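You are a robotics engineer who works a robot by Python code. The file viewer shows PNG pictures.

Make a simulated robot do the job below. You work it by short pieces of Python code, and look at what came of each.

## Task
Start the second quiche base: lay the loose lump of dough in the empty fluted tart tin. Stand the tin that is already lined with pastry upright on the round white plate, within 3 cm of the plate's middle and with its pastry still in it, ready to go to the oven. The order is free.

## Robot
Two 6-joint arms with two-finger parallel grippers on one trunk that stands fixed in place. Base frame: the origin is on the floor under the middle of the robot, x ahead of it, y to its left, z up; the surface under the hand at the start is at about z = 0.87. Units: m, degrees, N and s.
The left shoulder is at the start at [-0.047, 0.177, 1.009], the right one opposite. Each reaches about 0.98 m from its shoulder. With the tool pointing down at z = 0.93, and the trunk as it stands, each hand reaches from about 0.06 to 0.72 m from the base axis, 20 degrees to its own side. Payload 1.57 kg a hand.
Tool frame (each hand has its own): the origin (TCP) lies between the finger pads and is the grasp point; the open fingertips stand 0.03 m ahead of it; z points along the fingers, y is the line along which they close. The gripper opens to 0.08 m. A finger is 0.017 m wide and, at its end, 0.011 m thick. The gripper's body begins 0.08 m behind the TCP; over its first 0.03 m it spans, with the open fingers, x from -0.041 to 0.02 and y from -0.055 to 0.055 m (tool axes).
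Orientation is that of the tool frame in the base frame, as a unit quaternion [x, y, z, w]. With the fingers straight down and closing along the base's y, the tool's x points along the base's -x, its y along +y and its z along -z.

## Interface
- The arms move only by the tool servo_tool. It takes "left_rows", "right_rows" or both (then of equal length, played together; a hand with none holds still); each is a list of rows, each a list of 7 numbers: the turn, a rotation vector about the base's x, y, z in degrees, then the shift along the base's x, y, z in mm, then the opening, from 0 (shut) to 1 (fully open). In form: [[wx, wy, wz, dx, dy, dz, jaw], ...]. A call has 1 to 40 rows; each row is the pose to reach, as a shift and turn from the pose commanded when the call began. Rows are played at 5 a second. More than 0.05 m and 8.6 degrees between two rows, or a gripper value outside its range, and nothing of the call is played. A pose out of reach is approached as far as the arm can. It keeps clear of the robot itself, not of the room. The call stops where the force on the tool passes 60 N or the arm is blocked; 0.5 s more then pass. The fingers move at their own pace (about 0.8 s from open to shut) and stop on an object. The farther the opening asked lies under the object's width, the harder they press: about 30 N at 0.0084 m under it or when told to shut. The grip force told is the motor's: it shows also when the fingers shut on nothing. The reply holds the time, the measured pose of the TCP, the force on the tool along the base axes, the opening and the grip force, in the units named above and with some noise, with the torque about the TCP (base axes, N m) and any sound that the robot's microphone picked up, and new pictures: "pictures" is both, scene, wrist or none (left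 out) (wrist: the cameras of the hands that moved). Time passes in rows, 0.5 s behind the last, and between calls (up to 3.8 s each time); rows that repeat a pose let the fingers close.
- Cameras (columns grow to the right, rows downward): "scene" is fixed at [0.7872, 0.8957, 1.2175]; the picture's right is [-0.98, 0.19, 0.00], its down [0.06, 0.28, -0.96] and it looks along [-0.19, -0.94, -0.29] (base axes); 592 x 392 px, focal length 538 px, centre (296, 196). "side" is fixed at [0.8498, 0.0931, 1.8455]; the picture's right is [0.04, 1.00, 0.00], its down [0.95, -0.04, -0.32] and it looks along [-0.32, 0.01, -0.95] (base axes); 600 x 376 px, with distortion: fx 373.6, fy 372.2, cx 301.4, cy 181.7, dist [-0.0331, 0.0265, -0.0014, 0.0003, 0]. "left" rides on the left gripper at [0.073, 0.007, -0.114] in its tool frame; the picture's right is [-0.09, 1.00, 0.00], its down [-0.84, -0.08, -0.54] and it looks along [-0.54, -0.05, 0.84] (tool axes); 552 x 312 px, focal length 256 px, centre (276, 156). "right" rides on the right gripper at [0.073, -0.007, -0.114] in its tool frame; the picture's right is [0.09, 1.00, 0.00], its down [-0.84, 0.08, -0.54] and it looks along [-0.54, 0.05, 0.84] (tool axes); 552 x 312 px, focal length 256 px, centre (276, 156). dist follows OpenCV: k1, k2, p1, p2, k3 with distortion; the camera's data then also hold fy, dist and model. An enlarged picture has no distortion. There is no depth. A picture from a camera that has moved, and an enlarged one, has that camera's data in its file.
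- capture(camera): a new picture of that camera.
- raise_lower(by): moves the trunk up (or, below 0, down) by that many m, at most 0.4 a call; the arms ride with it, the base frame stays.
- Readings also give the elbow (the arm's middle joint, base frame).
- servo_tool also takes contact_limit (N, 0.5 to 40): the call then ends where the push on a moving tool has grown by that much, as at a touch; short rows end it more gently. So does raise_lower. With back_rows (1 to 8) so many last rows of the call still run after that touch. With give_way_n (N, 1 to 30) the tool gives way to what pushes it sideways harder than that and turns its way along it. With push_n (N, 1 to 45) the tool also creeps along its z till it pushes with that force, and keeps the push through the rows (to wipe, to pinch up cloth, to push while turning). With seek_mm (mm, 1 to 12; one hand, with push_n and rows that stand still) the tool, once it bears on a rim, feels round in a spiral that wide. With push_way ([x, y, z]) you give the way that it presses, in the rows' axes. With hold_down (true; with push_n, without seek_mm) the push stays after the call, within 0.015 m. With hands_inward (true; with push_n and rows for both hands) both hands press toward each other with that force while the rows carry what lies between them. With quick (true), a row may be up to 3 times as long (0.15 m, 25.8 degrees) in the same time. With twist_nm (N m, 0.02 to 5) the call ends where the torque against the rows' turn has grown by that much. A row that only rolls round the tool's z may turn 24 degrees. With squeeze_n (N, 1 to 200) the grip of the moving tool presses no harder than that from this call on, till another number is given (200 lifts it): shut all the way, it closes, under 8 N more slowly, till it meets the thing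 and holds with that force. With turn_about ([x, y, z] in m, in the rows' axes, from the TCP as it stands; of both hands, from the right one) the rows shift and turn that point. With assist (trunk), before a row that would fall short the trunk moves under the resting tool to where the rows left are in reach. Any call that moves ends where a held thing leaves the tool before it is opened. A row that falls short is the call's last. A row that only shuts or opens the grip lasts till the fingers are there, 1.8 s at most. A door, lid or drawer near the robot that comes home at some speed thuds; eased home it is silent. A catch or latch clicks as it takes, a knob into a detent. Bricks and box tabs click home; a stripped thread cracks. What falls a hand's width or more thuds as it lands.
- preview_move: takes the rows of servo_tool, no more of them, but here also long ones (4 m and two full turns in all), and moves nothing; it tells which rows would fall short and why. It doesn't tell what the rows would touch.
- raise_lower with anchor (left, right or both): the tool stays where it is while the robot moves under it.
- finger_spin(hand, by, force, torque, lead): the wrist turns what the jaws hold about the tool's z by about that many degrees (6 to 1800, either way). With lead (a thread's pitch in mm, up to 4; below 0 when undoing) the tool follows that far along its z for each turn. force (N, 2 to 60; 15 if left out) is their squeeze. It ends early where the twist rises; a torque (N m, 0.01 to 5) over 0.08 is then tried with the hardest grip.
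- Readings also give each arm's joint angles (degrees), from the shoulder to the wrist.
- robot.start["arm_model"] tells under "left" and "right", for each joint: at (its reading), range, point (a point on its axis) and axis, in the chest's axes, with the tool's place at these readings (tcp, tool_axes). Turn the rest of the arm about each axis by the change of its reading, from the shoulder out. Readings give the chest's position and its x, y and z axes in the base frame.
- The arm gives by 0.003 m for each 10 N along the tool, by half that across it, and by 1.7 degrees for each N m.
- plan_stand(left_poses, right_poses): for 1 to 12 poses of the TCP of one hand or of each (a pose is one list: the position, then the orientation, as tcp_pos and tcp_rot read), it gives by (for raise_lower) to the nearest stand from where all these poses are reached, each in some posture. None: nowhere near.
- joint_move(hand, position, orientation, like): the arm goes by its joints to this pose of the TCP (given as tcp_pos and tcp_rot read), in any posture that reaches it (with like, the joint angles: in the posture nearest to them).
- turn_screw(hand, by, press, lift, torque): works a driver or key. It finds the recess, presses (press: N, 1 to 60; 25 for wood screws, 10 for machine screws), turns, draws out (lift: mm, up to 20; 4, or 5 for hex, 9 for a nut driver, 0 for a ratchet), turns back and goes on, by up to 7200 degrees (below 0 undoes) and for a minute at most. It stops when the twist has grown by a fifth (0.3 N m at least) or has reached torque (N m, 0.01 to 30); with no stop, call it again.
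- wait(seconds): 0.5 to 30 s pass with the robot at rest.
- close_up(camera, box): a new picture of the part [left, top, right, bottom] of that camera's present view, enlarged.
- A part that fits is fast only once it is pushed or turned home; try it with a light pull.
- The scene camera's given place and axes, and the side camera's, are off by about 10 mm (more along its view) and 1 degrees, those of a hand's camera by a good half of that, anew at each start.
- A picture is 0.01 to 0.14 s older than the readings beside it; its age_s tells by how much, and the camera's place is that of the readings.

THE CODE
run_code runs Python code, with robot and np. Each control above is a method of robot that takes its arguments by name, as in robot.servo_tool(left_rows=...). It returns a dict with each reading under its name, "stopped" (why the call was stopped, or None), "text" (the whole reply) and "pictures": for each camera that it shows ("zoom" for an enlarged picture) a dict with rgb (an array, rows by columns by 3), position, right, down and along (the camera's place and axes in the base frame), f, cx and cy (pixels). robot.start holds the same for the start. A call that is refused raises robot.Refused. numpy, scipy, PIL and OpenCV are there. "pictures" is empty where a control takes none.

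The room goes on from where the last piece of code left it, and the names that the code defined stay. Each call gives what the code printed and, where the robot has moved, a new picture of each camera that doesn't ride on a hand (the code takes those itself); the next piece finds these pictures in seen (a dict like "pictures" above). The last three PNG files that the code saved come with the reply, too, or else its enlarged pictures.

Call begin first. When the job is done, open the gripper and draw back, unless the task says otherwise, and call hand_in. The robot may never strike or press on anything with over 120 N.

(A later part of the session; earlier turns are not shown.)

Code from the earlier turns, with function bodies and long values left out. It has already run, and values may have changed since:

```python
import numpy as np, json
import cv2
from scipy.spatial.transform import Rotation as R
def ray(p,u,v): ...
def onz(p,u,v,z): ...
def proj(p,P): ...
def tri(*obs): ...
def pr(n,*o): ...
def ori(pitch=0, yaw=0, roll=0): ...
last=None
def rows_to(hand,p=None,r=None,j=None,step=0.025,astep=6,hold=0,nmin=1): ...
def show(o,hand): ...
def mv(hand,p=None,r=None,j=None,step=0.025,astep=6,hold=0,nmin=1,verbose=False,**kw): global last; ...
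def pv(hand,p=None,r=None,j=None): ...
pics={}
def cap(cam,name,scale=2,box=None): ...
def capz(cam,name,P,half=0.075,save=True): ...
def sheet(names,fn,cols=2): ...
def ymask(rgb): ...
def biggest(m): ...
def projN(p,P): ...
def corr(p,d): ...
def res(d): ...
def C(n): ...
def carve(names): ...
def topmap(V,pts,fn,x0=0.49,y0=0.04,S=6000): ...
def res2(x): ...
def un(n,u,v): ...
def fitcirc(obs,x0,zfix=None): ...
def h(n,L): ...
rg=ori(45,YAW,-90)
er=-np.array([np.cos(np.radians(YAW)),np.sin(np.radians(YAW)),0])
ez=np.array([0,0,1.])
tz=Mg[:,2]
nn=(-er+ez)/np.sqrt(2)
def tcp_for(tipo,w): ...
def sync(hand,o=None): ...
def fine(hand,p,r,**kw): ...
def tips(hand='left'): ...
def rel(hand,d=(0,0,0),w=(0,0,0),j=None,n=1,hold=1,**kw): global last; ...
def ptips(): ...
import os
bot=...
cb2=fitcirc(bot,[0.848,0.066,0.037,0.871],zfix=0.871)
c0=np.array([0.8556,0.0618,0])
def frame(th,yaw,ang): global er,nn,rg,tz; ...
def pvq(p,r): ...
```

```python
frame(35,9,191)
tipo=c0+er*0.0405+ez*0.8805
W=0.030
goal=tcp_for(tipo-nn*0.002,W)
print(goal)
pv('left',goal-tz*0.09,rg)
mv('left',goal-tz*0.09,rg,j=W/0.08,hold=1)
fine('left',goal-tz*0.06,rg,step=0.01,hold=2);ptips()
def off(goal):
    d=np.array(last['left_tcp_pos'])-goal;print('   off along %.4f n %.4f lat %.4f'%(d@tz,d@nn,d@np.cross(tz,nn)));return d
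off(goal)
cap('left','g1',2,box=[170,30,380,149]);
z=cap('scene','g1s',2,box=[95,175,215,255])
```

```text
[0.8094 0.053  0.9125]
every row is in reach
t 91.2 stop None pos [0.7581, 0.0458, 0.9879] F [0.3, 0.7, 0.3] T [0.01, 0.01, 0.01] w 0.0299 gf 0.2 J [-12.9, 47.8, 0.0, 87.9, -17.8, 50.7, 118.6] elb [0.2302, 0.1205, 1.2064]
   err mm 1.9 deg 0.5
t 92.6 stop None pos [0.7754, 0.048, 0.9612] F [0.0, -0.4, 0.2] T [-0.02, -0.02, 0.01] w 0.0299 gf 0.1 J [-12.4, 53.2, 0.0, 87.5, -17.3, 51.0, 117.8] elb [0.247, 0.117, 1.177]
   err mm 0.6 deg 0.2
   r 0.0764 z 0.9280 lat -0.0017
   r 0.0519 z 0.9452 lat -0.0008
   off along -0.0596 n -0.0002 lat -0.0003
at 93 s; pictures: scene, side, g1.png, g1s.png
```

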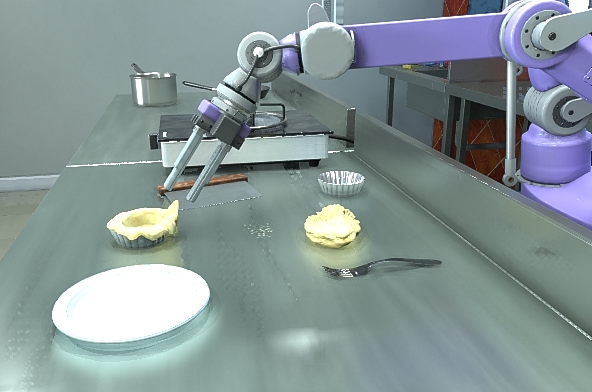

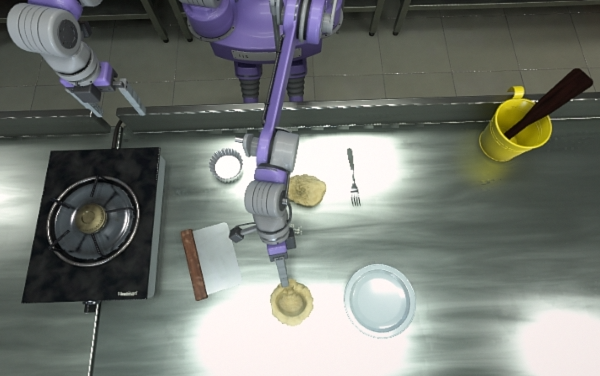

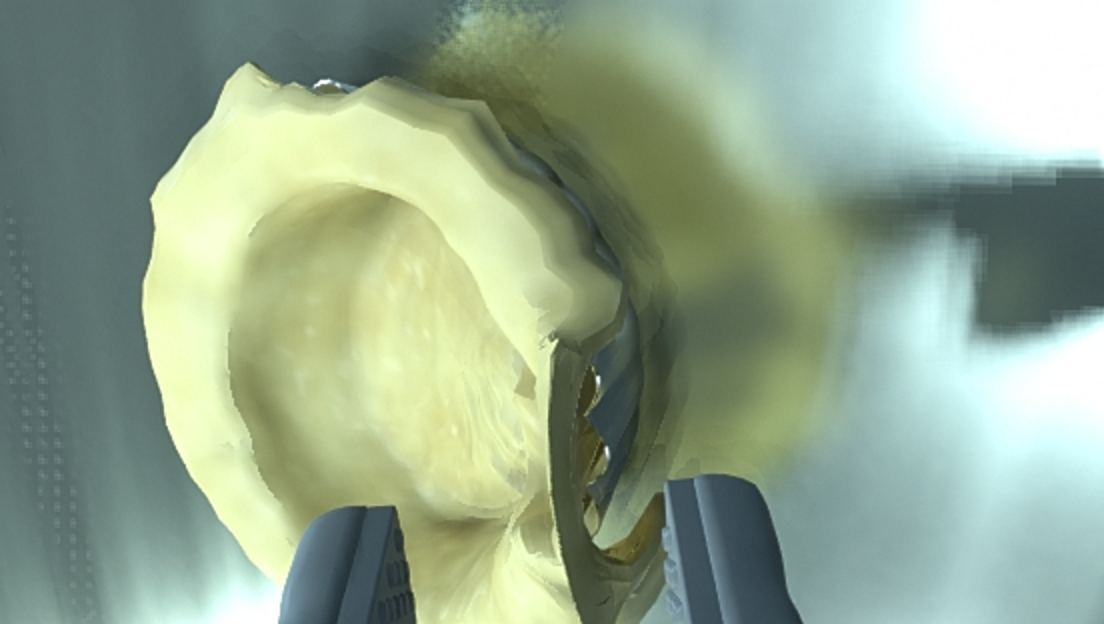

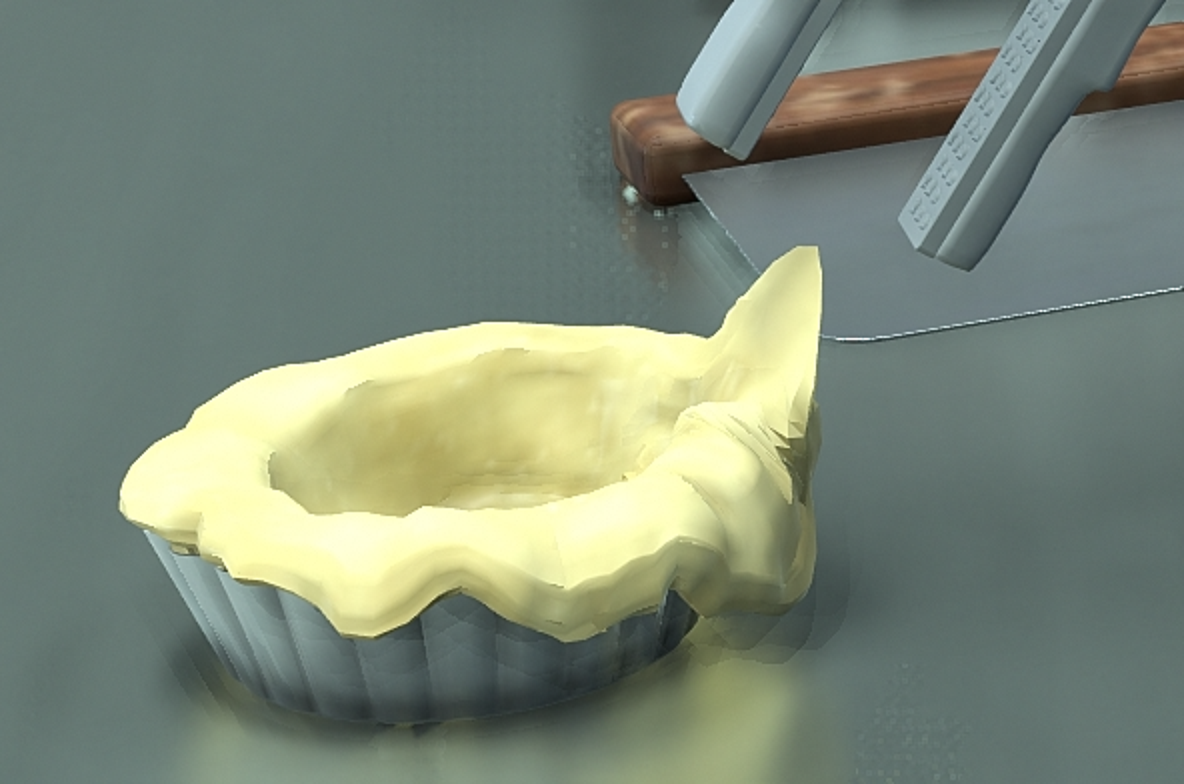

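```python
goal=goal+np.array([0,-0.001,0])
def goto(g,n=4,**kw):
    o=rel('left',g-np.array(last['left_tcp_pos']),(rg*R.from_quat(last['left_tcp_rot']).inv()).as_rotvec(degrees=True),n=n,hold=2,**kw);return o
goto(goal-tz*0.03,n=6,contact_limit=4);off(goal)
goto(goal-tz*0.012,n=5,contact_limit=4);off(goal)
cap('left','g2',1,box=[180,60,370,167]);
goto(goal-tz*0.001,n=5,contact_limit=4);off(goal);ptips()
cap('left','g3',2,box=[180,60,370,167]);
z=cap('scene','g3s',2,box=[95,175,215,255])
```

```text
t 94.3 stop None pos [0.7913, 0.0498, 0.9373] F [0.3, 0.3, -0.4] T [-0.04, 0.01, -0.02] w 0.0299 gf 0.0 J [-11.9, 59.1, 0.0, 86.0, -16.9, 50.9, 117.1] elb [0.2593, 0.1133, 1.1498]
   off along -0.0307 n -0.0007 lat -0.0006
t 95.9 stop None pos [0.804, 0.0521, 0.9228] F [0.3, 0.3, -0.8] T [0.0, -0.01, -0.01] w 0.0299 gf 0.0 J [-11.6, 63.9, 0.0, 84.0, -16.6, 50.8, 116.7] elb [0.2719, 0.1165, 1.1173]
   off along -0.0114 n 0.0016 lat -0.0009
t 97.7 stop None pos [0.8078, 0.0492, 0.9136] F [0.5, 0.1, 0.7] T [-0.01, 0.0, 0.01] w 0.0299 gf 0.1 J [-11.5, 66.7, 0.0, 82.6, -16.4, 50.9, 117.2] elb [0.2757, 0.1134, 1.1031]
   off along -0.0020 n -0.0010 lat 0.0026
   r 0.0445 z 0.8804 lat 0.0035
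   r 0.0199 z 0.8975 lat 0.0041
at 98 s; pictures: scene, side, g2.png, g3.png, g3s.png
```

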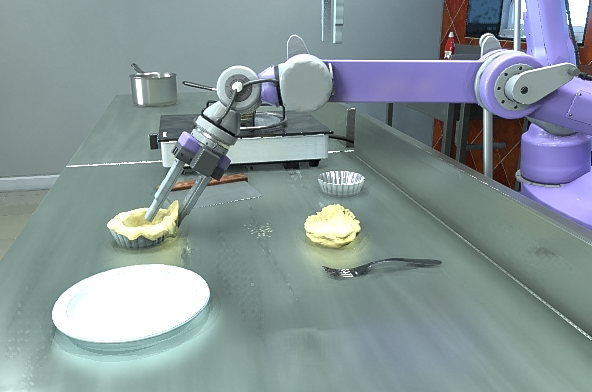

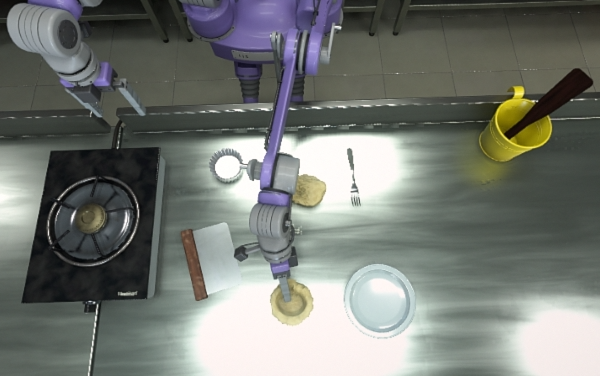

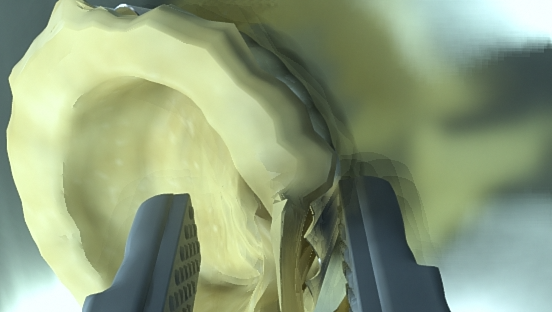

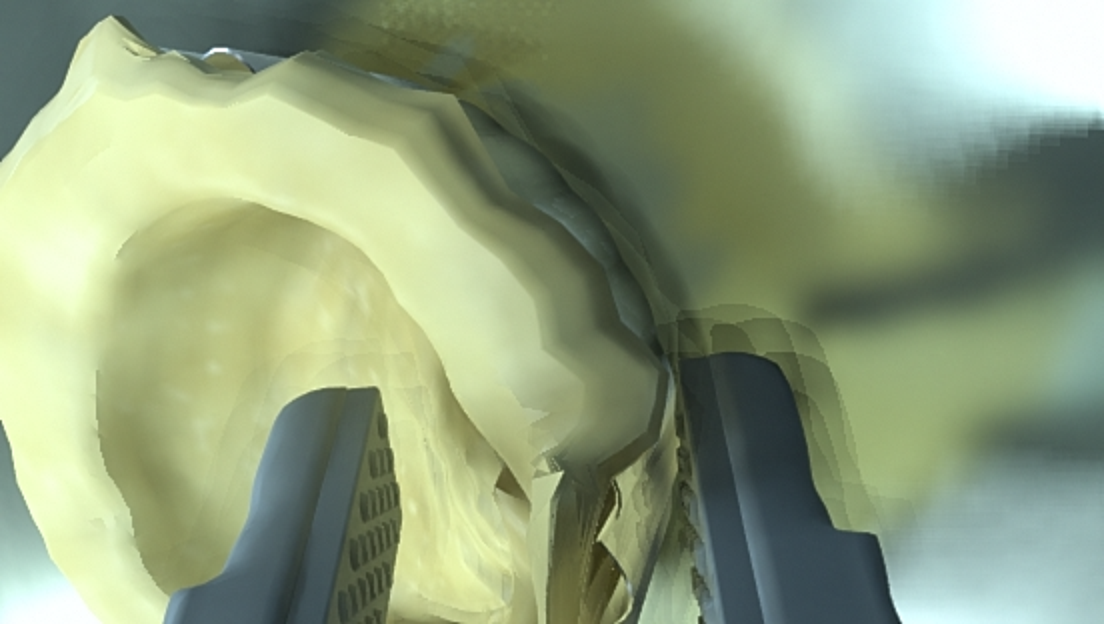

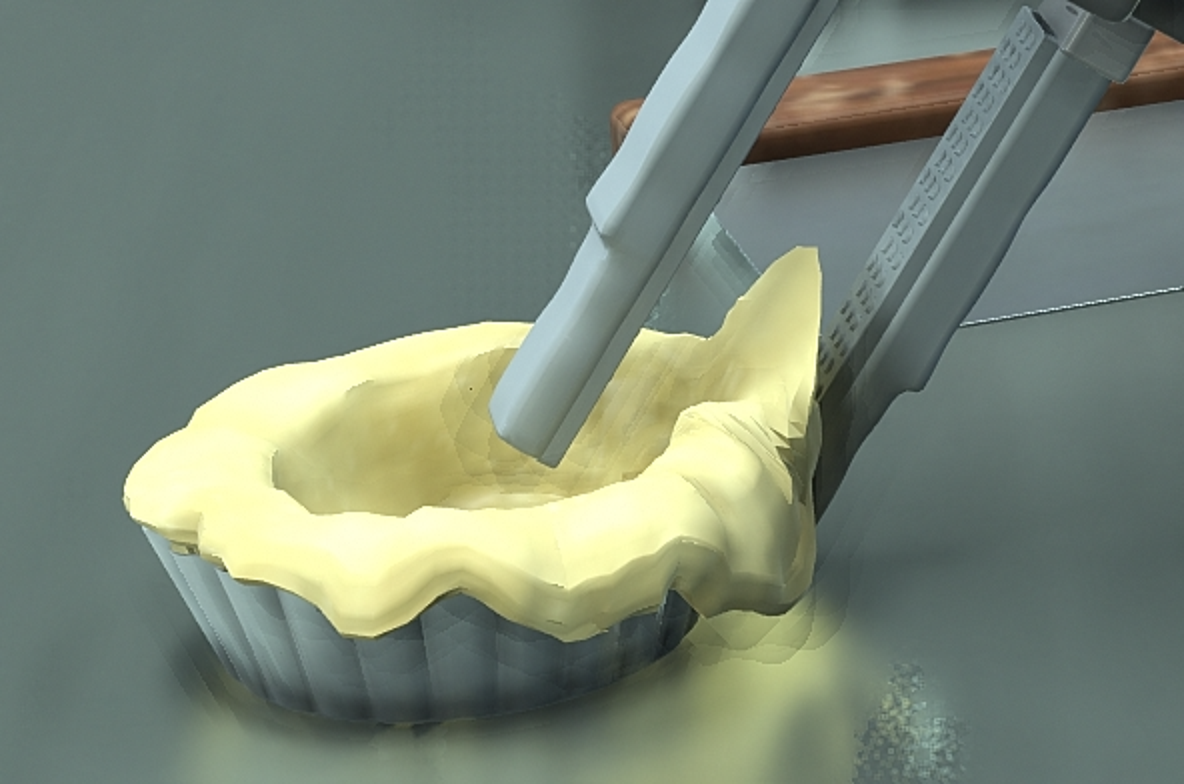

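```python
lat=np.cross(ez,er)
tipo=c0+er*0.0405+ez*0.8803+lat*0.001
goto(tcp_for(tipo,0.018),n=6,j=0.018/0.08);ptips()
cap('left','a1',1,box=[180,60,370,167]);cap('scene','a1s',1,box=[95,185,215,255])
goto(tcp_for(tipo,0.010),n=6,j=0.010/0.08);ptips()
cap('left','a2',1,box=[180,60,370,167]);cap('scene','a2s',1,box=[95,185,215,255])
sheet(['a1','a1s','a2','a2s'],'s.png')
for n in ('a1','a1s','a2','a2s'): os.remove(n+'.png')
```

```text
t 99.4 stop None pos [0.8073, 0.0524, 0.9093] F [0.2, -0.1, -0.1] T [-0.03, 0.0, -0.01] w 0.018 gf 0.3 J [-11.4, 65.3, 0.0, 84.7, -16.5, 50.7, 116.5] elb [0.2762, 0.1128, 1.1146]
   r 0.0395 z 0.8795 lat 0.0003
   r 0.0247 z 0.8898 lat 0.0009
t 102.3 stop None pos [0.8023, 0.051, 0.907] F [0.2, -0.3, 2.1] T [-0.03, 0.04, 0.0] w 0.0105 gf 2.8 J [-11.6, 62.9, 0.0, 87.9, -16.8, 50.2, 117.0] elb [0.2696, 0.113, 1.1267]
   r 0.0412 z 0.8795 lat 0.0010
   r 0.0327 z 0.8856 lat 0.0013
at 103 s; pictures: scene, side, s.png
```

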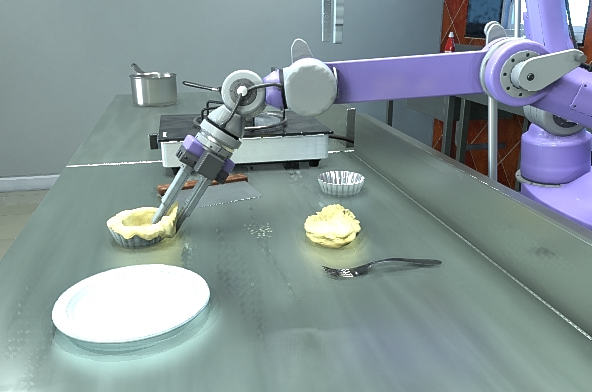

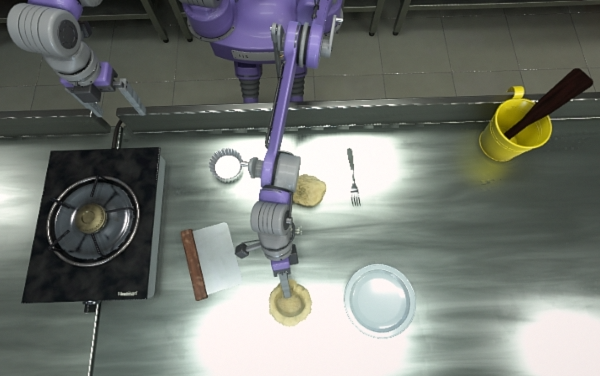

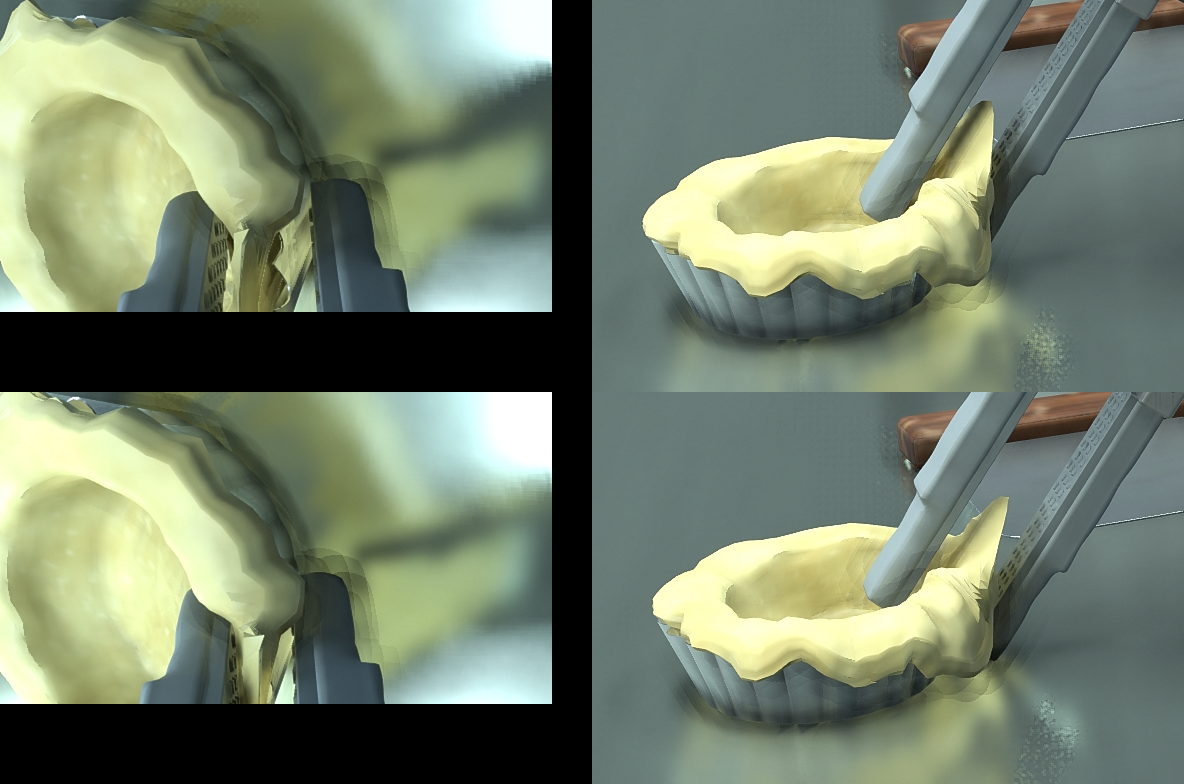

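```python
tipo=c0+er*0.0405+ez*0.8800+lat*0.001
goto(tcp_for(tipo,0.005),n=6,j=0.004/0.08,squeeze_n=25);ptips()
cap('left','a1',1,box=[180,60,370,167]);cap('scene','a1s',1,box=[95,185,215,255])
rel('left',j=0,n=2,hold=5);ptips()
o=robot.wait(seconds=2);last=o;show(o,'left')
cap('left','a2',1,box=[180,60,370,167]);cap('scene','a2s',1,box=[95,185,215,255])
sheet(['a1','a1s','a2','a2s'],'s.png')
for n in ('a1','a1s','a2','a2s'): os.remove(n+'.png')
```

```text
t 108.6 stop None pos [0.8, 0.0518, 0.9049] F [-0.2, -0.2, 0.8] T [0.02, 0.04, -0.03] w 0.0056 gf 6.3 J [-11.5, 62.8, 0.0, 88.0, -16.3, 50.8, 117.0] elb [0.2707, 0.1137, 1.1257]
   r 0.0417 z 0.8787 lat -0.0002
   r 0.0371 z 0.8818 lat -0.0001
t 111.1 stop None pos [0.8009, 0.0511, 0.9052] F [0.1, 0.1, -0.3] T [-0.04, 0.06, 0.01] w 0.003 gf 29.9 J [-11.6, 63.2, 0.0, 87.4, -16.4, 51.0, 117.0] elb [0.2713, 0.1134, 1.1246]
   r 0.0400 z 0.8796 lat 0.0006
   r 0.0375 z 0.8813 lat 0.0007
t 113.3 stop None pos [0.8009, 0.0511, 0.9053] F [-1.1, -0.5, 0.4] T [0.0, 0.06, 0.05] w 0.0029 gf 30.0 J [-11.6, 63.2, 0.0, 87.4, -16.4, 51.0, 117.0] elb [0.2713, 0.1134, 1.1246]
at 114 s; pictures: scene, side, s.png
```

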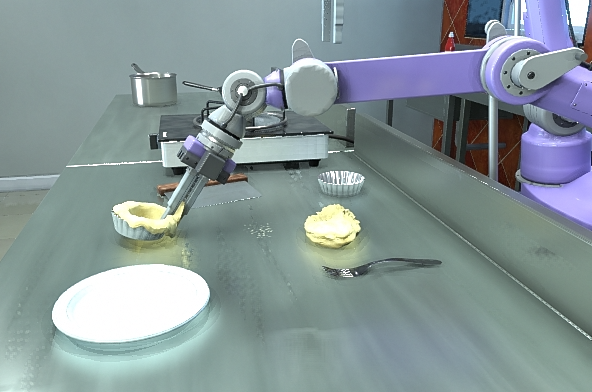

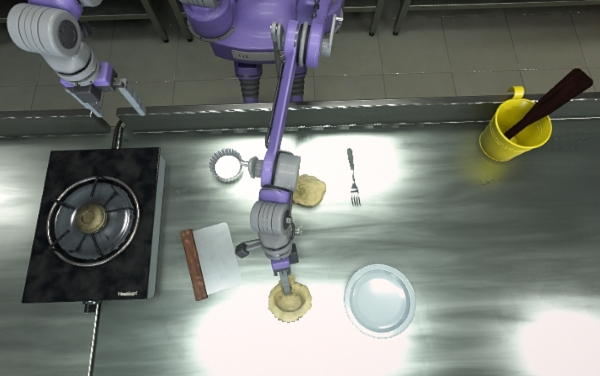

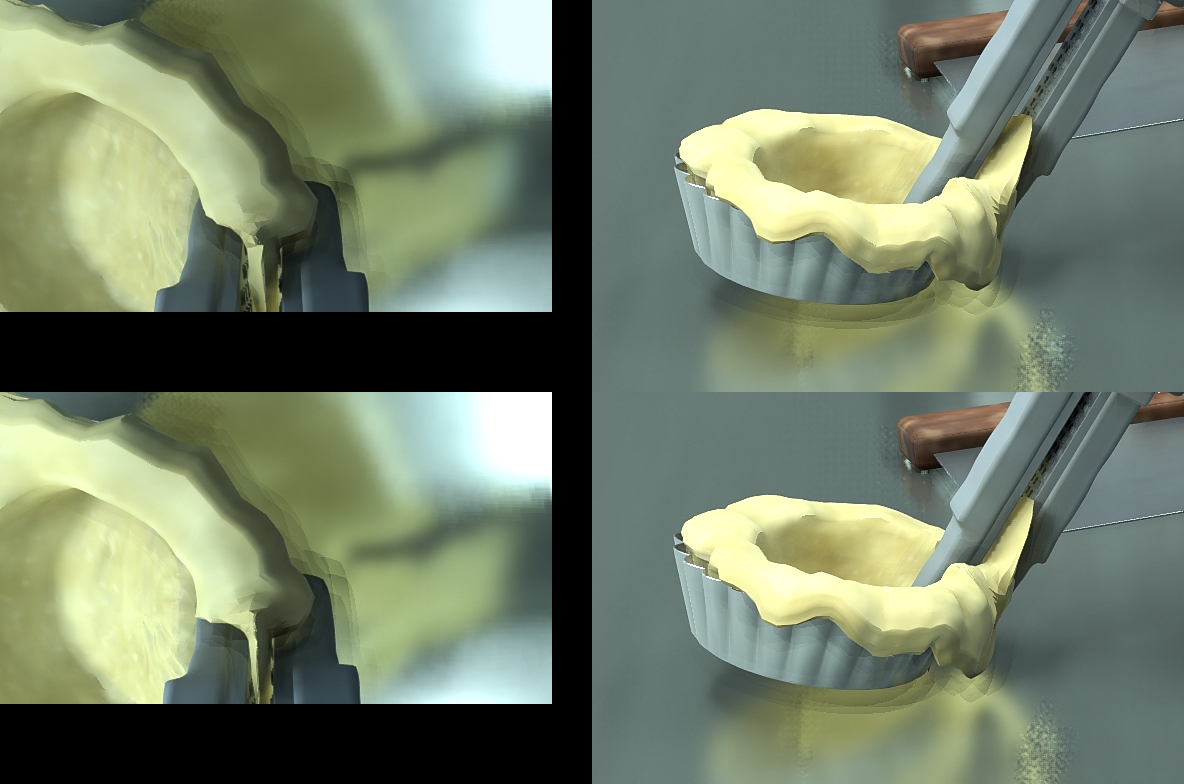

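```python
rel('left',[-0.004,0,0.012],n=5,hold=3);ptips()
cap('left','a1',1,box=[140,20,380,156]);cap('scene','a1s',1,box=[95,180,215,255])
sheet(['a1','a1s'],'s.png')
for n in ('a1','a1s'): os.remove(n+'.png')
```

```text
t 119.7 stop None pos [0.7973, 0.0507, 0.9187] F [0.5, 0.1, -0.9] T [-0.01, 0.06, 0.02] w 0.0029 gf 30.6 J [-11.7, 61.9, 0.0, 86.3, -16.5, 51.1, 117.2] elb [0.268, 0.115, 1.1315]
   r 0.0436 z 0.8932 lat 0.0003
   r 0.0412 z 0.8948 lat 0.0004
at 121 s; pictures: scene, side, s.png
```

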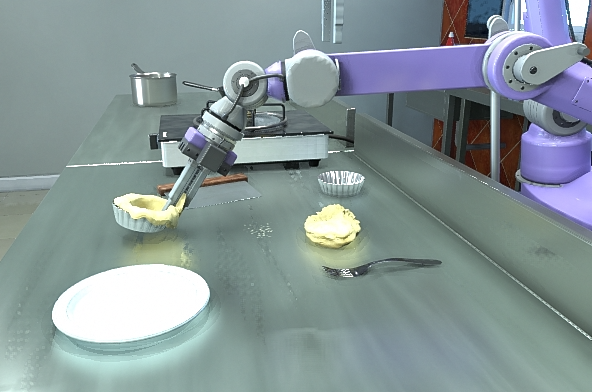

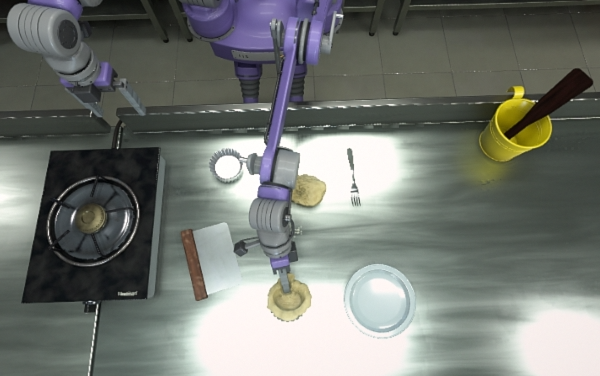

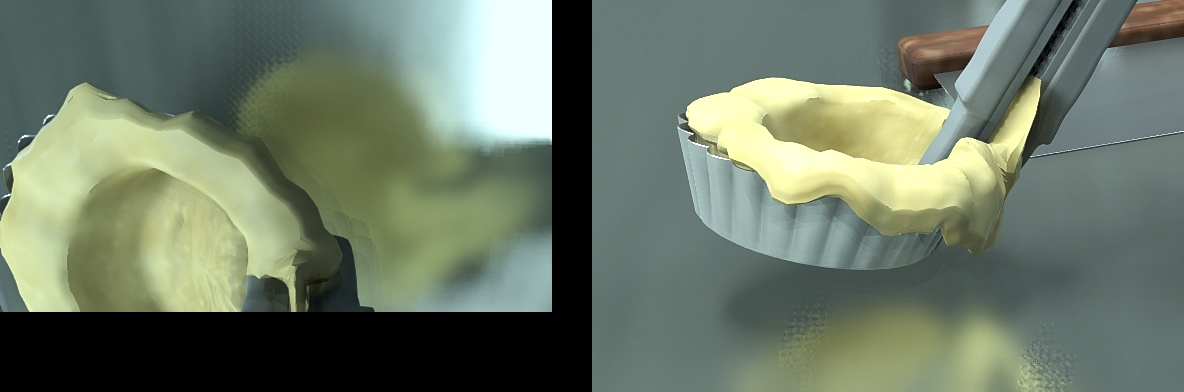

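```python
fine('left',[0.79,0.052,0.948],rg,step=0.008)
frame(29,9,191)
pv('left',[0.799,0.271,0.947],rg)
fine('left',[0.792,0.16,0.948],ori(32,9,-90),step=0.012)
fine('left',[0.799,0.271,0.946],rg,step=0.012,hold=1)
cap('left','a1',1);cap('scene','a1s',1,box=[40,220,240,352]);cap('side','a1t',1,box=[320,250,460,345])
sheet(['a1','a1s','a1t'],'s.png')
for n in ('a1','a1s','a1t'): os.remove(n+'.png')
```

```text
t 125.8 stop None pos [0.7893, 0.0524, 0.9475] F [0.8, -0.7, -0.8] T [-0.03, 0.11, 0.01] w 0.0028 gf 30.3 J [-11.9, 57.6, 0.0, 85.8, -17.2, 50.8, 117.6] elb [0.2585, 0.117, 1.1557]
   err mm 0.9 deg 0.2
every row is in reach
t 128.6 stop None pos [0.7929, 0.1588, 0.9493] F [0.2, -0.6, -0.7] T [0.0, -0.01, 0.03] w 0.0028 gf 30.2 J [-2.8, 56.6, 0.0, 84.9, -8.1, 51.3, 104.8] elb [0.2604, 0.163, 1.1608]
   err mm 2.0 deg 0.4
t 131.2 stop None pos [0.7977, 0.2715, 0.9438] F [0.4, -0.5, -2.1] T [-0.01, 0.03, 0.05] w 0.0028 gf 29.7 J [6.2, 67.1, 0.0, 74.1, -0.9, 53.6, 93.3] elb [0.2821, 0.2136, 1.1024]
   err mm 2.6 deg 0.2
at 132 s; pictures: scene, side, s.png
```

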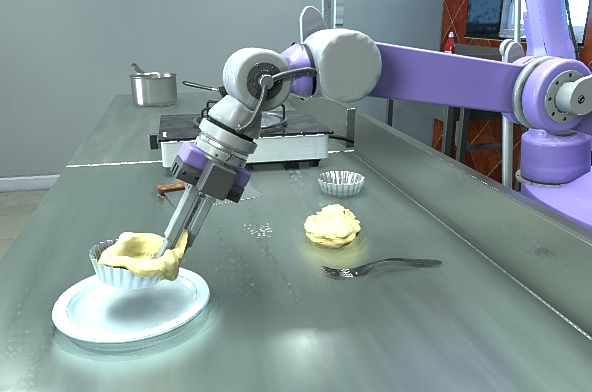

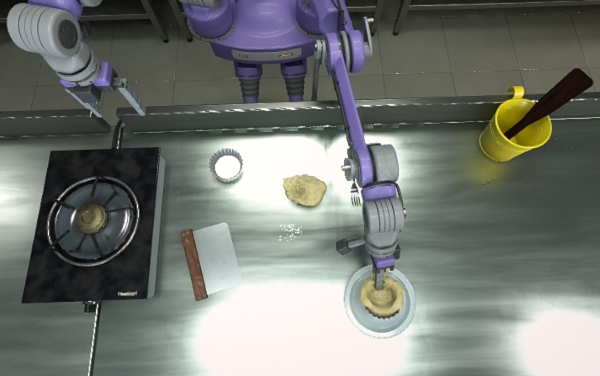

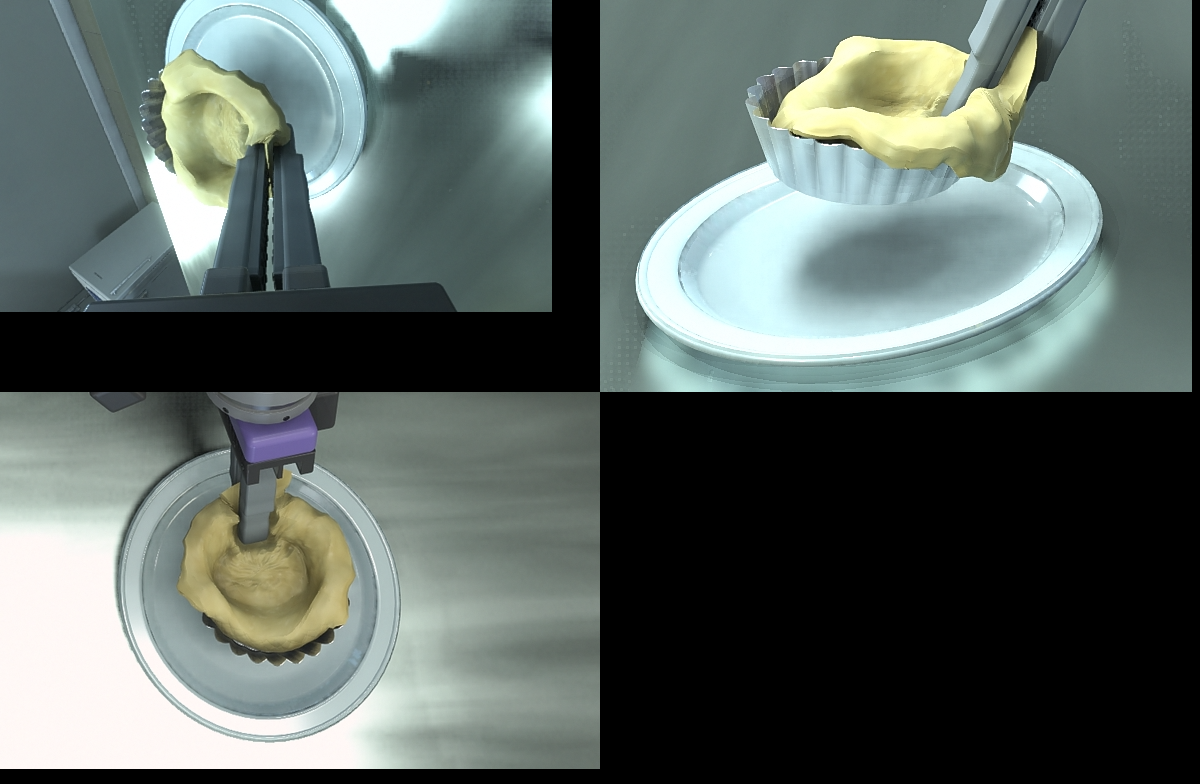

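```python
rel('left',[0.002,0,-0.019],n=3,hold=0)
o=rel('left',[0,0,-0.016],n=8,hold=0,contact_limit=2.5)
if o['stopped']:
    rel('left',nn*0.005,j=0.018/0.08,n=4,hold=2)
cap('left','a1',1);cap('scene','a1s',1,box=[40,220,240,352]);cap('side','a1t',1,box=[320,250,460,345])
sheet(['a1','a1s','a1t'],'s.png')
for n in ('a1','a1s','a1t'): os.remove(n+'.png')
```

```text
t 137.3 stop None pos [0.8001, 0.2719, 0.9253] F [0.2, -0.3, -2.0] T [-0.03, 0.03, 0.02] w 0.0028 gf 30.1 J [6.2, 66.7, 0.0, 78.1, -1.0, 53.6, 93.3] elb [0.2806, 0.2099, 1.1058]
t 139.9 stop stopped in row 8 (left hand): the force on the tool changed by as much as was asked; the commanded pose now lies on the row's line, as far along as the tool got pos [0.8002, 0.2713, 0.9109] F [0.2, -0.5, 0.4] T [-0.06, 0.04, 0.03] w 0.0028 gf 29.9 J [6.2, 66.5, 0.0, 80.9, -1.0, 53.6, 93.3] elb [0.2803, 0.2113, 1.1039]
clock: 139.9
left_tcp_pos: [0.8002, 0.2713, 0.9109]
left_tcp_rot: [0.735, -0.629, 0.163, -0.192]
left_contact_force: [0.2, -0.5, 0.4]
left_wrist_torque: [-0.06, 0.04, 0.03]
left_grip_width: 0.0028
left_grasp_force: 29.9
left_joint angles: [6.2, 66.5, 0.0, 80.9, -1.0, 53.6, 93.3]
left_elbow: [0.2803, 0.2113, 1.1039]
right_tcp_pos: [0.4513, -0.2796, 1.1787]
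right_tcp_rot: [0.0, 1.0, 0.0, 0.0]
right_contact_force: [-0.5, -1.2, 0.2]
right_wrist_torque: [0.0, -0.01, -0.02]
right_grip_width: 0.0802
right_grasp_force: 0.2
right_joint angles: [13.1, 10.0, 0.0, 69.4, 1.7, 82.9, -13.2]
right_elbow: [0.0517, -0.1867, 1.3383]
left joints allow a turn about the tool's z of: [260.0, -80.0]
trunk travel left (down, up): [-0.29, 0.038]
chest position: [-0.0756, -0.0004, 1.0126]
chest axes: [[0.9919, 0.0, -0.1267], [0.0, 1.0, 0.0], [0.1267, 0.0, 0.9919]]
stopped in row 8 (left hand): the force on the tool changed by as much as was asked; the commanded pose now lies on the row's line, as far along as the tool got
t 142.0 stop None pos [0.8041, 0.2732, 0.9126] F [0.7, 0.8, 0.0] T [-0.03, -0.01, 0.0] w 0.0184 gf 0.0 J [6.3, 66.2, 0.0, 84.5, -1.0, 54.4, 93.2] elb [0.2828, 0.212, 1.123]
at 143 s; pictures: scene, side, s.png
```

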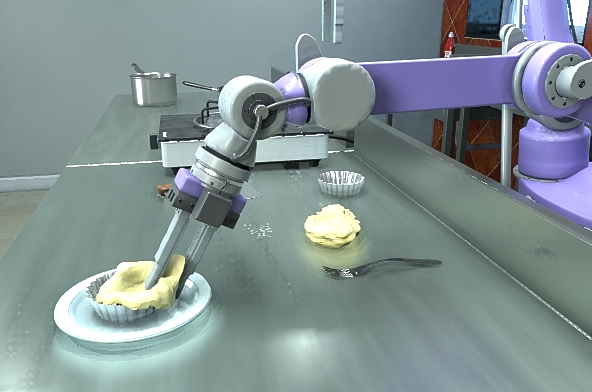

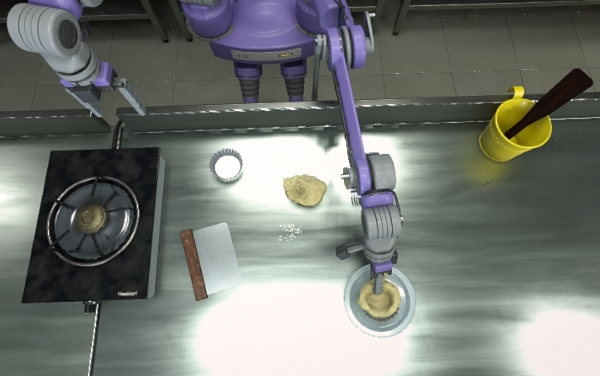

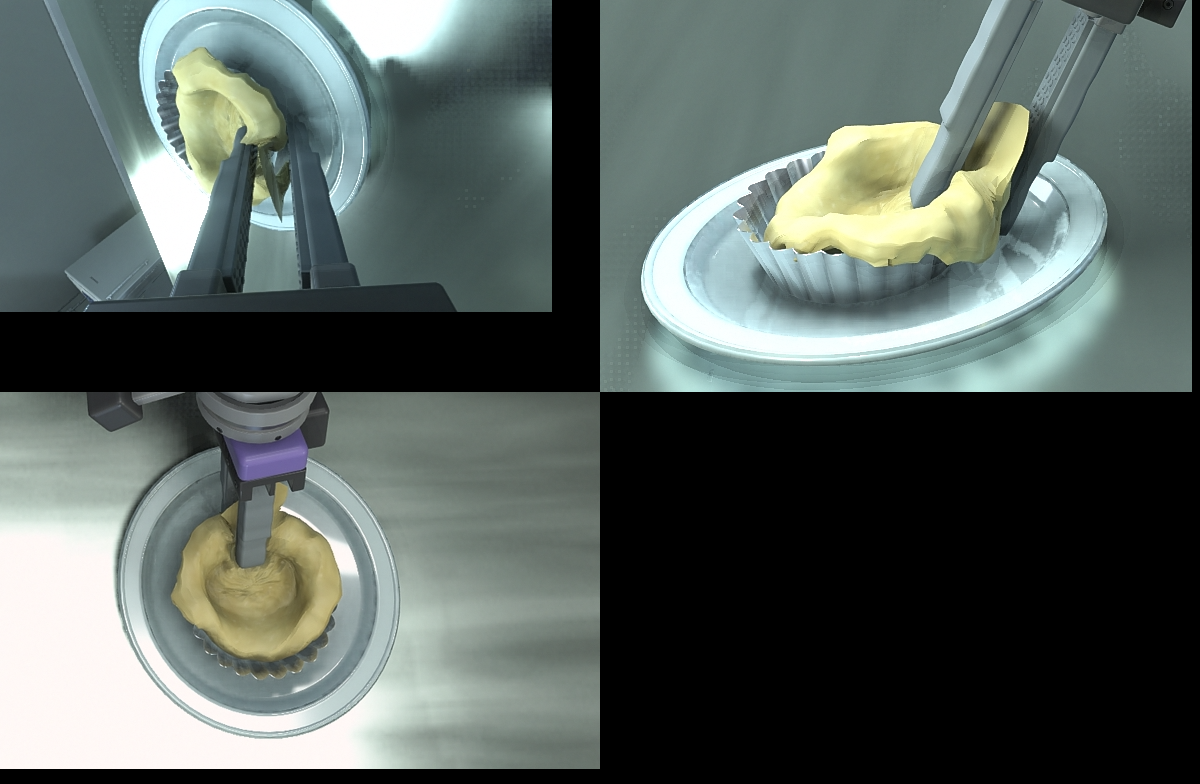

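```python
rel('left',-tz*0.02+nn*0.001,n=6,hold=0)
rel('left',-tz*0.055,n=8,hold=1)
cap('left','a1',1);cap('scene','a1s',1,box=[60,235,210,334]);cap('side','a1t',1,box=[330,265,440,338])
robot.wait(seconds=6)
cap('scene','a2s',1,box=[60,235,210,334])
sheet(['a1','a1s','a1t','a2s'],'s.png')
for n in ('a1','a1s','a1t','a2s'): os.remove(n+'.png')
```

```text
t 146.5 stop None pos [0.7971, 0.2707, 0.9327] F [-0.1, 0.4, 0.1] T [0.03, -0.01, 0.02] w 0.0184 gf 0.2 J [6.2, 62.0, 0.0, 85.3, -1.0, 54.4, 93.3] elb [0.2787, 0.209, 1.1447]
t 148.8 stop None pos [0.77, 0.2663, 0.9806] F [-0.5, 0.6, 0.3] T [0.02, -0.02, -0.04] w 0.0184 gf 0.1 J [6.1, 51.9, 0.0, 86.4, -1.1, 54.4, 93.5] elb [0.251, 0.2024, 1.2009]
at 156 s; pictures: scene, side, s.png
```

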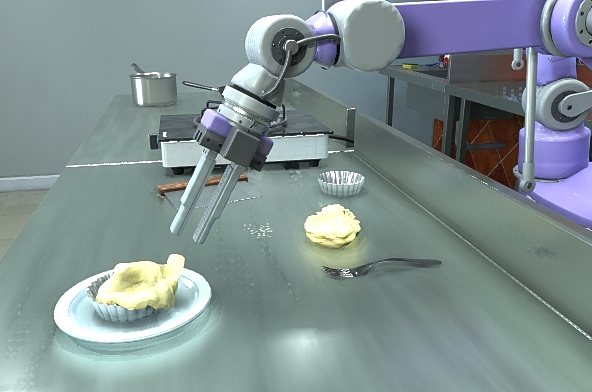

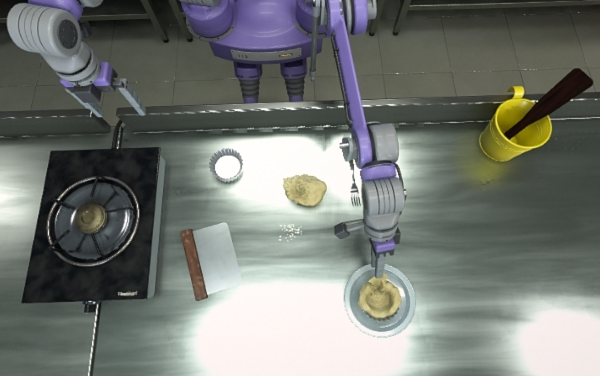

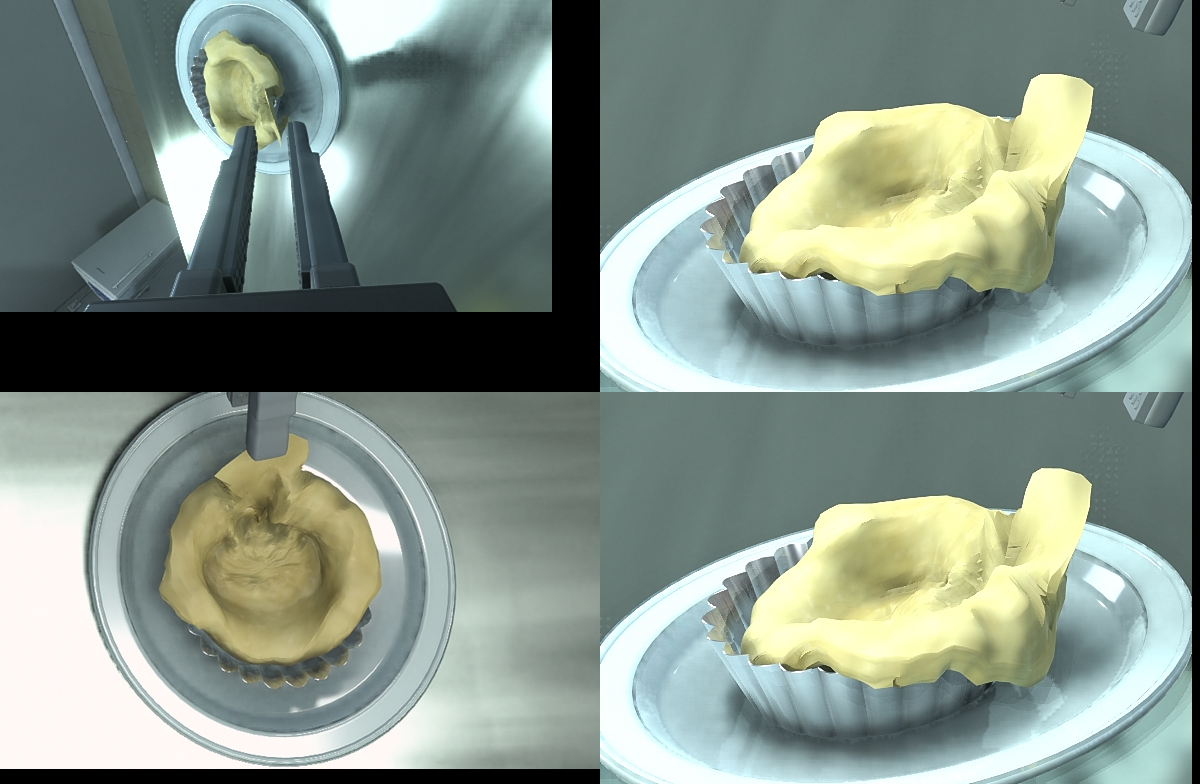

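```python
T=np.array([0.848,0.282,0.90])
sync('left')
mv('left',[0.75,0.27,1.02],ori(35,8,-40),j=1)
mv('left',[0.745,0.275,0.985],ori(50,5));capz('left','wa',T,0.055)
mv('left',[0.765,0.215,0.985],ori(50,40));capz('left','wb',T,0.055)
mv('left',[0.775,0.28,1.03],ori(28,5));capz('left','wc',T,0.06)
mv('left',[0.775,0.335,0.985],ori(50,-28));capz('left','wd',T,0.055)
for n in ('wa','wb','wc','wd'): pics[n+'_r']={'rgb':pics[n]['rgb'][::-1,::-1]}
sheet(['wa_r','wb_r','wc_r','wd_r'],'s.png')
mv('left',[0.70,0.30,1.03],ori(30,0))
cap('side','top',2,box=[340,272,420,330]);
```

```text
t 158.2 stop None pos [0.7515, 0.2709, 1.0201] F [0.1, -0.5, 0.3] T [0.03, -0.01, 0.02] w 0.08 gf 0.0 J [6.7, 41.9, 0.0, 90.2, -0.5, 48.5, 41.9] elb [0.2129, 0.2013, 1.2489]
   err mm 1.8 deg 0.3
t 160.2 stop None pos [0.7446, 0.2767, 0.985] F [-0.3, 0.4, 0.2] T [-0.01, 0.01, 0.0] w 0.08 gf 0.0 J [8.0, 37.0, 0.0, 108.0, 5.0, 33.5, -5.5] elb [0.1944, 0.2029, 1.2674]
   err mm 1.7 deg 0.3
t 161.7 stop None pos [0.7665, 0.2166, 0.9846] F [0.4, -0.7, -0.4] T [0.04, 0.0, 0.04] w 0.08 gf 0.1 J [-6.1, 47.4, 0.0, 99.3, -44.9, 53.2, 63.7] elb [0.2335, 0.1502, 1.2203]
   err mm 2.2 deg 0.5
t 163.5 stop None pos [0.7737, 0.282, 1.0292] F [-0.1, 0.3, 0.3] T [-0.01, -0.01, -0.02] w 0.08 gf 0.0 J [8.0, 57.9, 0.0, 71.5, 2.7, 55.4, -3.6] elb [0.2676, 0.2187, 1.1645]
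   err mm 2.5 deg 0.3
t 165.2 stop None pos [0.7769, 0.3364, 0.9845] F [0.4, 0.7, 0.2] T [-0.03, 0.02, 0.05] w 0.08 gf 0.1 J [20.1, 53.6, 0.0, 94.3, 46.9, 54.5, -65.3] elb [0.2408, 0.2718, 1.1919]
   err mm 2.4 deg 0.5
t 166.9 stop None pos [0.6998, 0.3011, 1.0308] F [-0.6, -0.2, -0.4] T [0.02, -0.04, 0.01] w 0.08 gf 0.0 J [11.6, 35.2, 0.0, 91.8, 8.3, 53.8, -13.8] elb [0.1838, 0.2154, 1.2744]
   err mm 1.4 deg 0.6
at 167 s; pictures: scene, side, s.png, top.png
```

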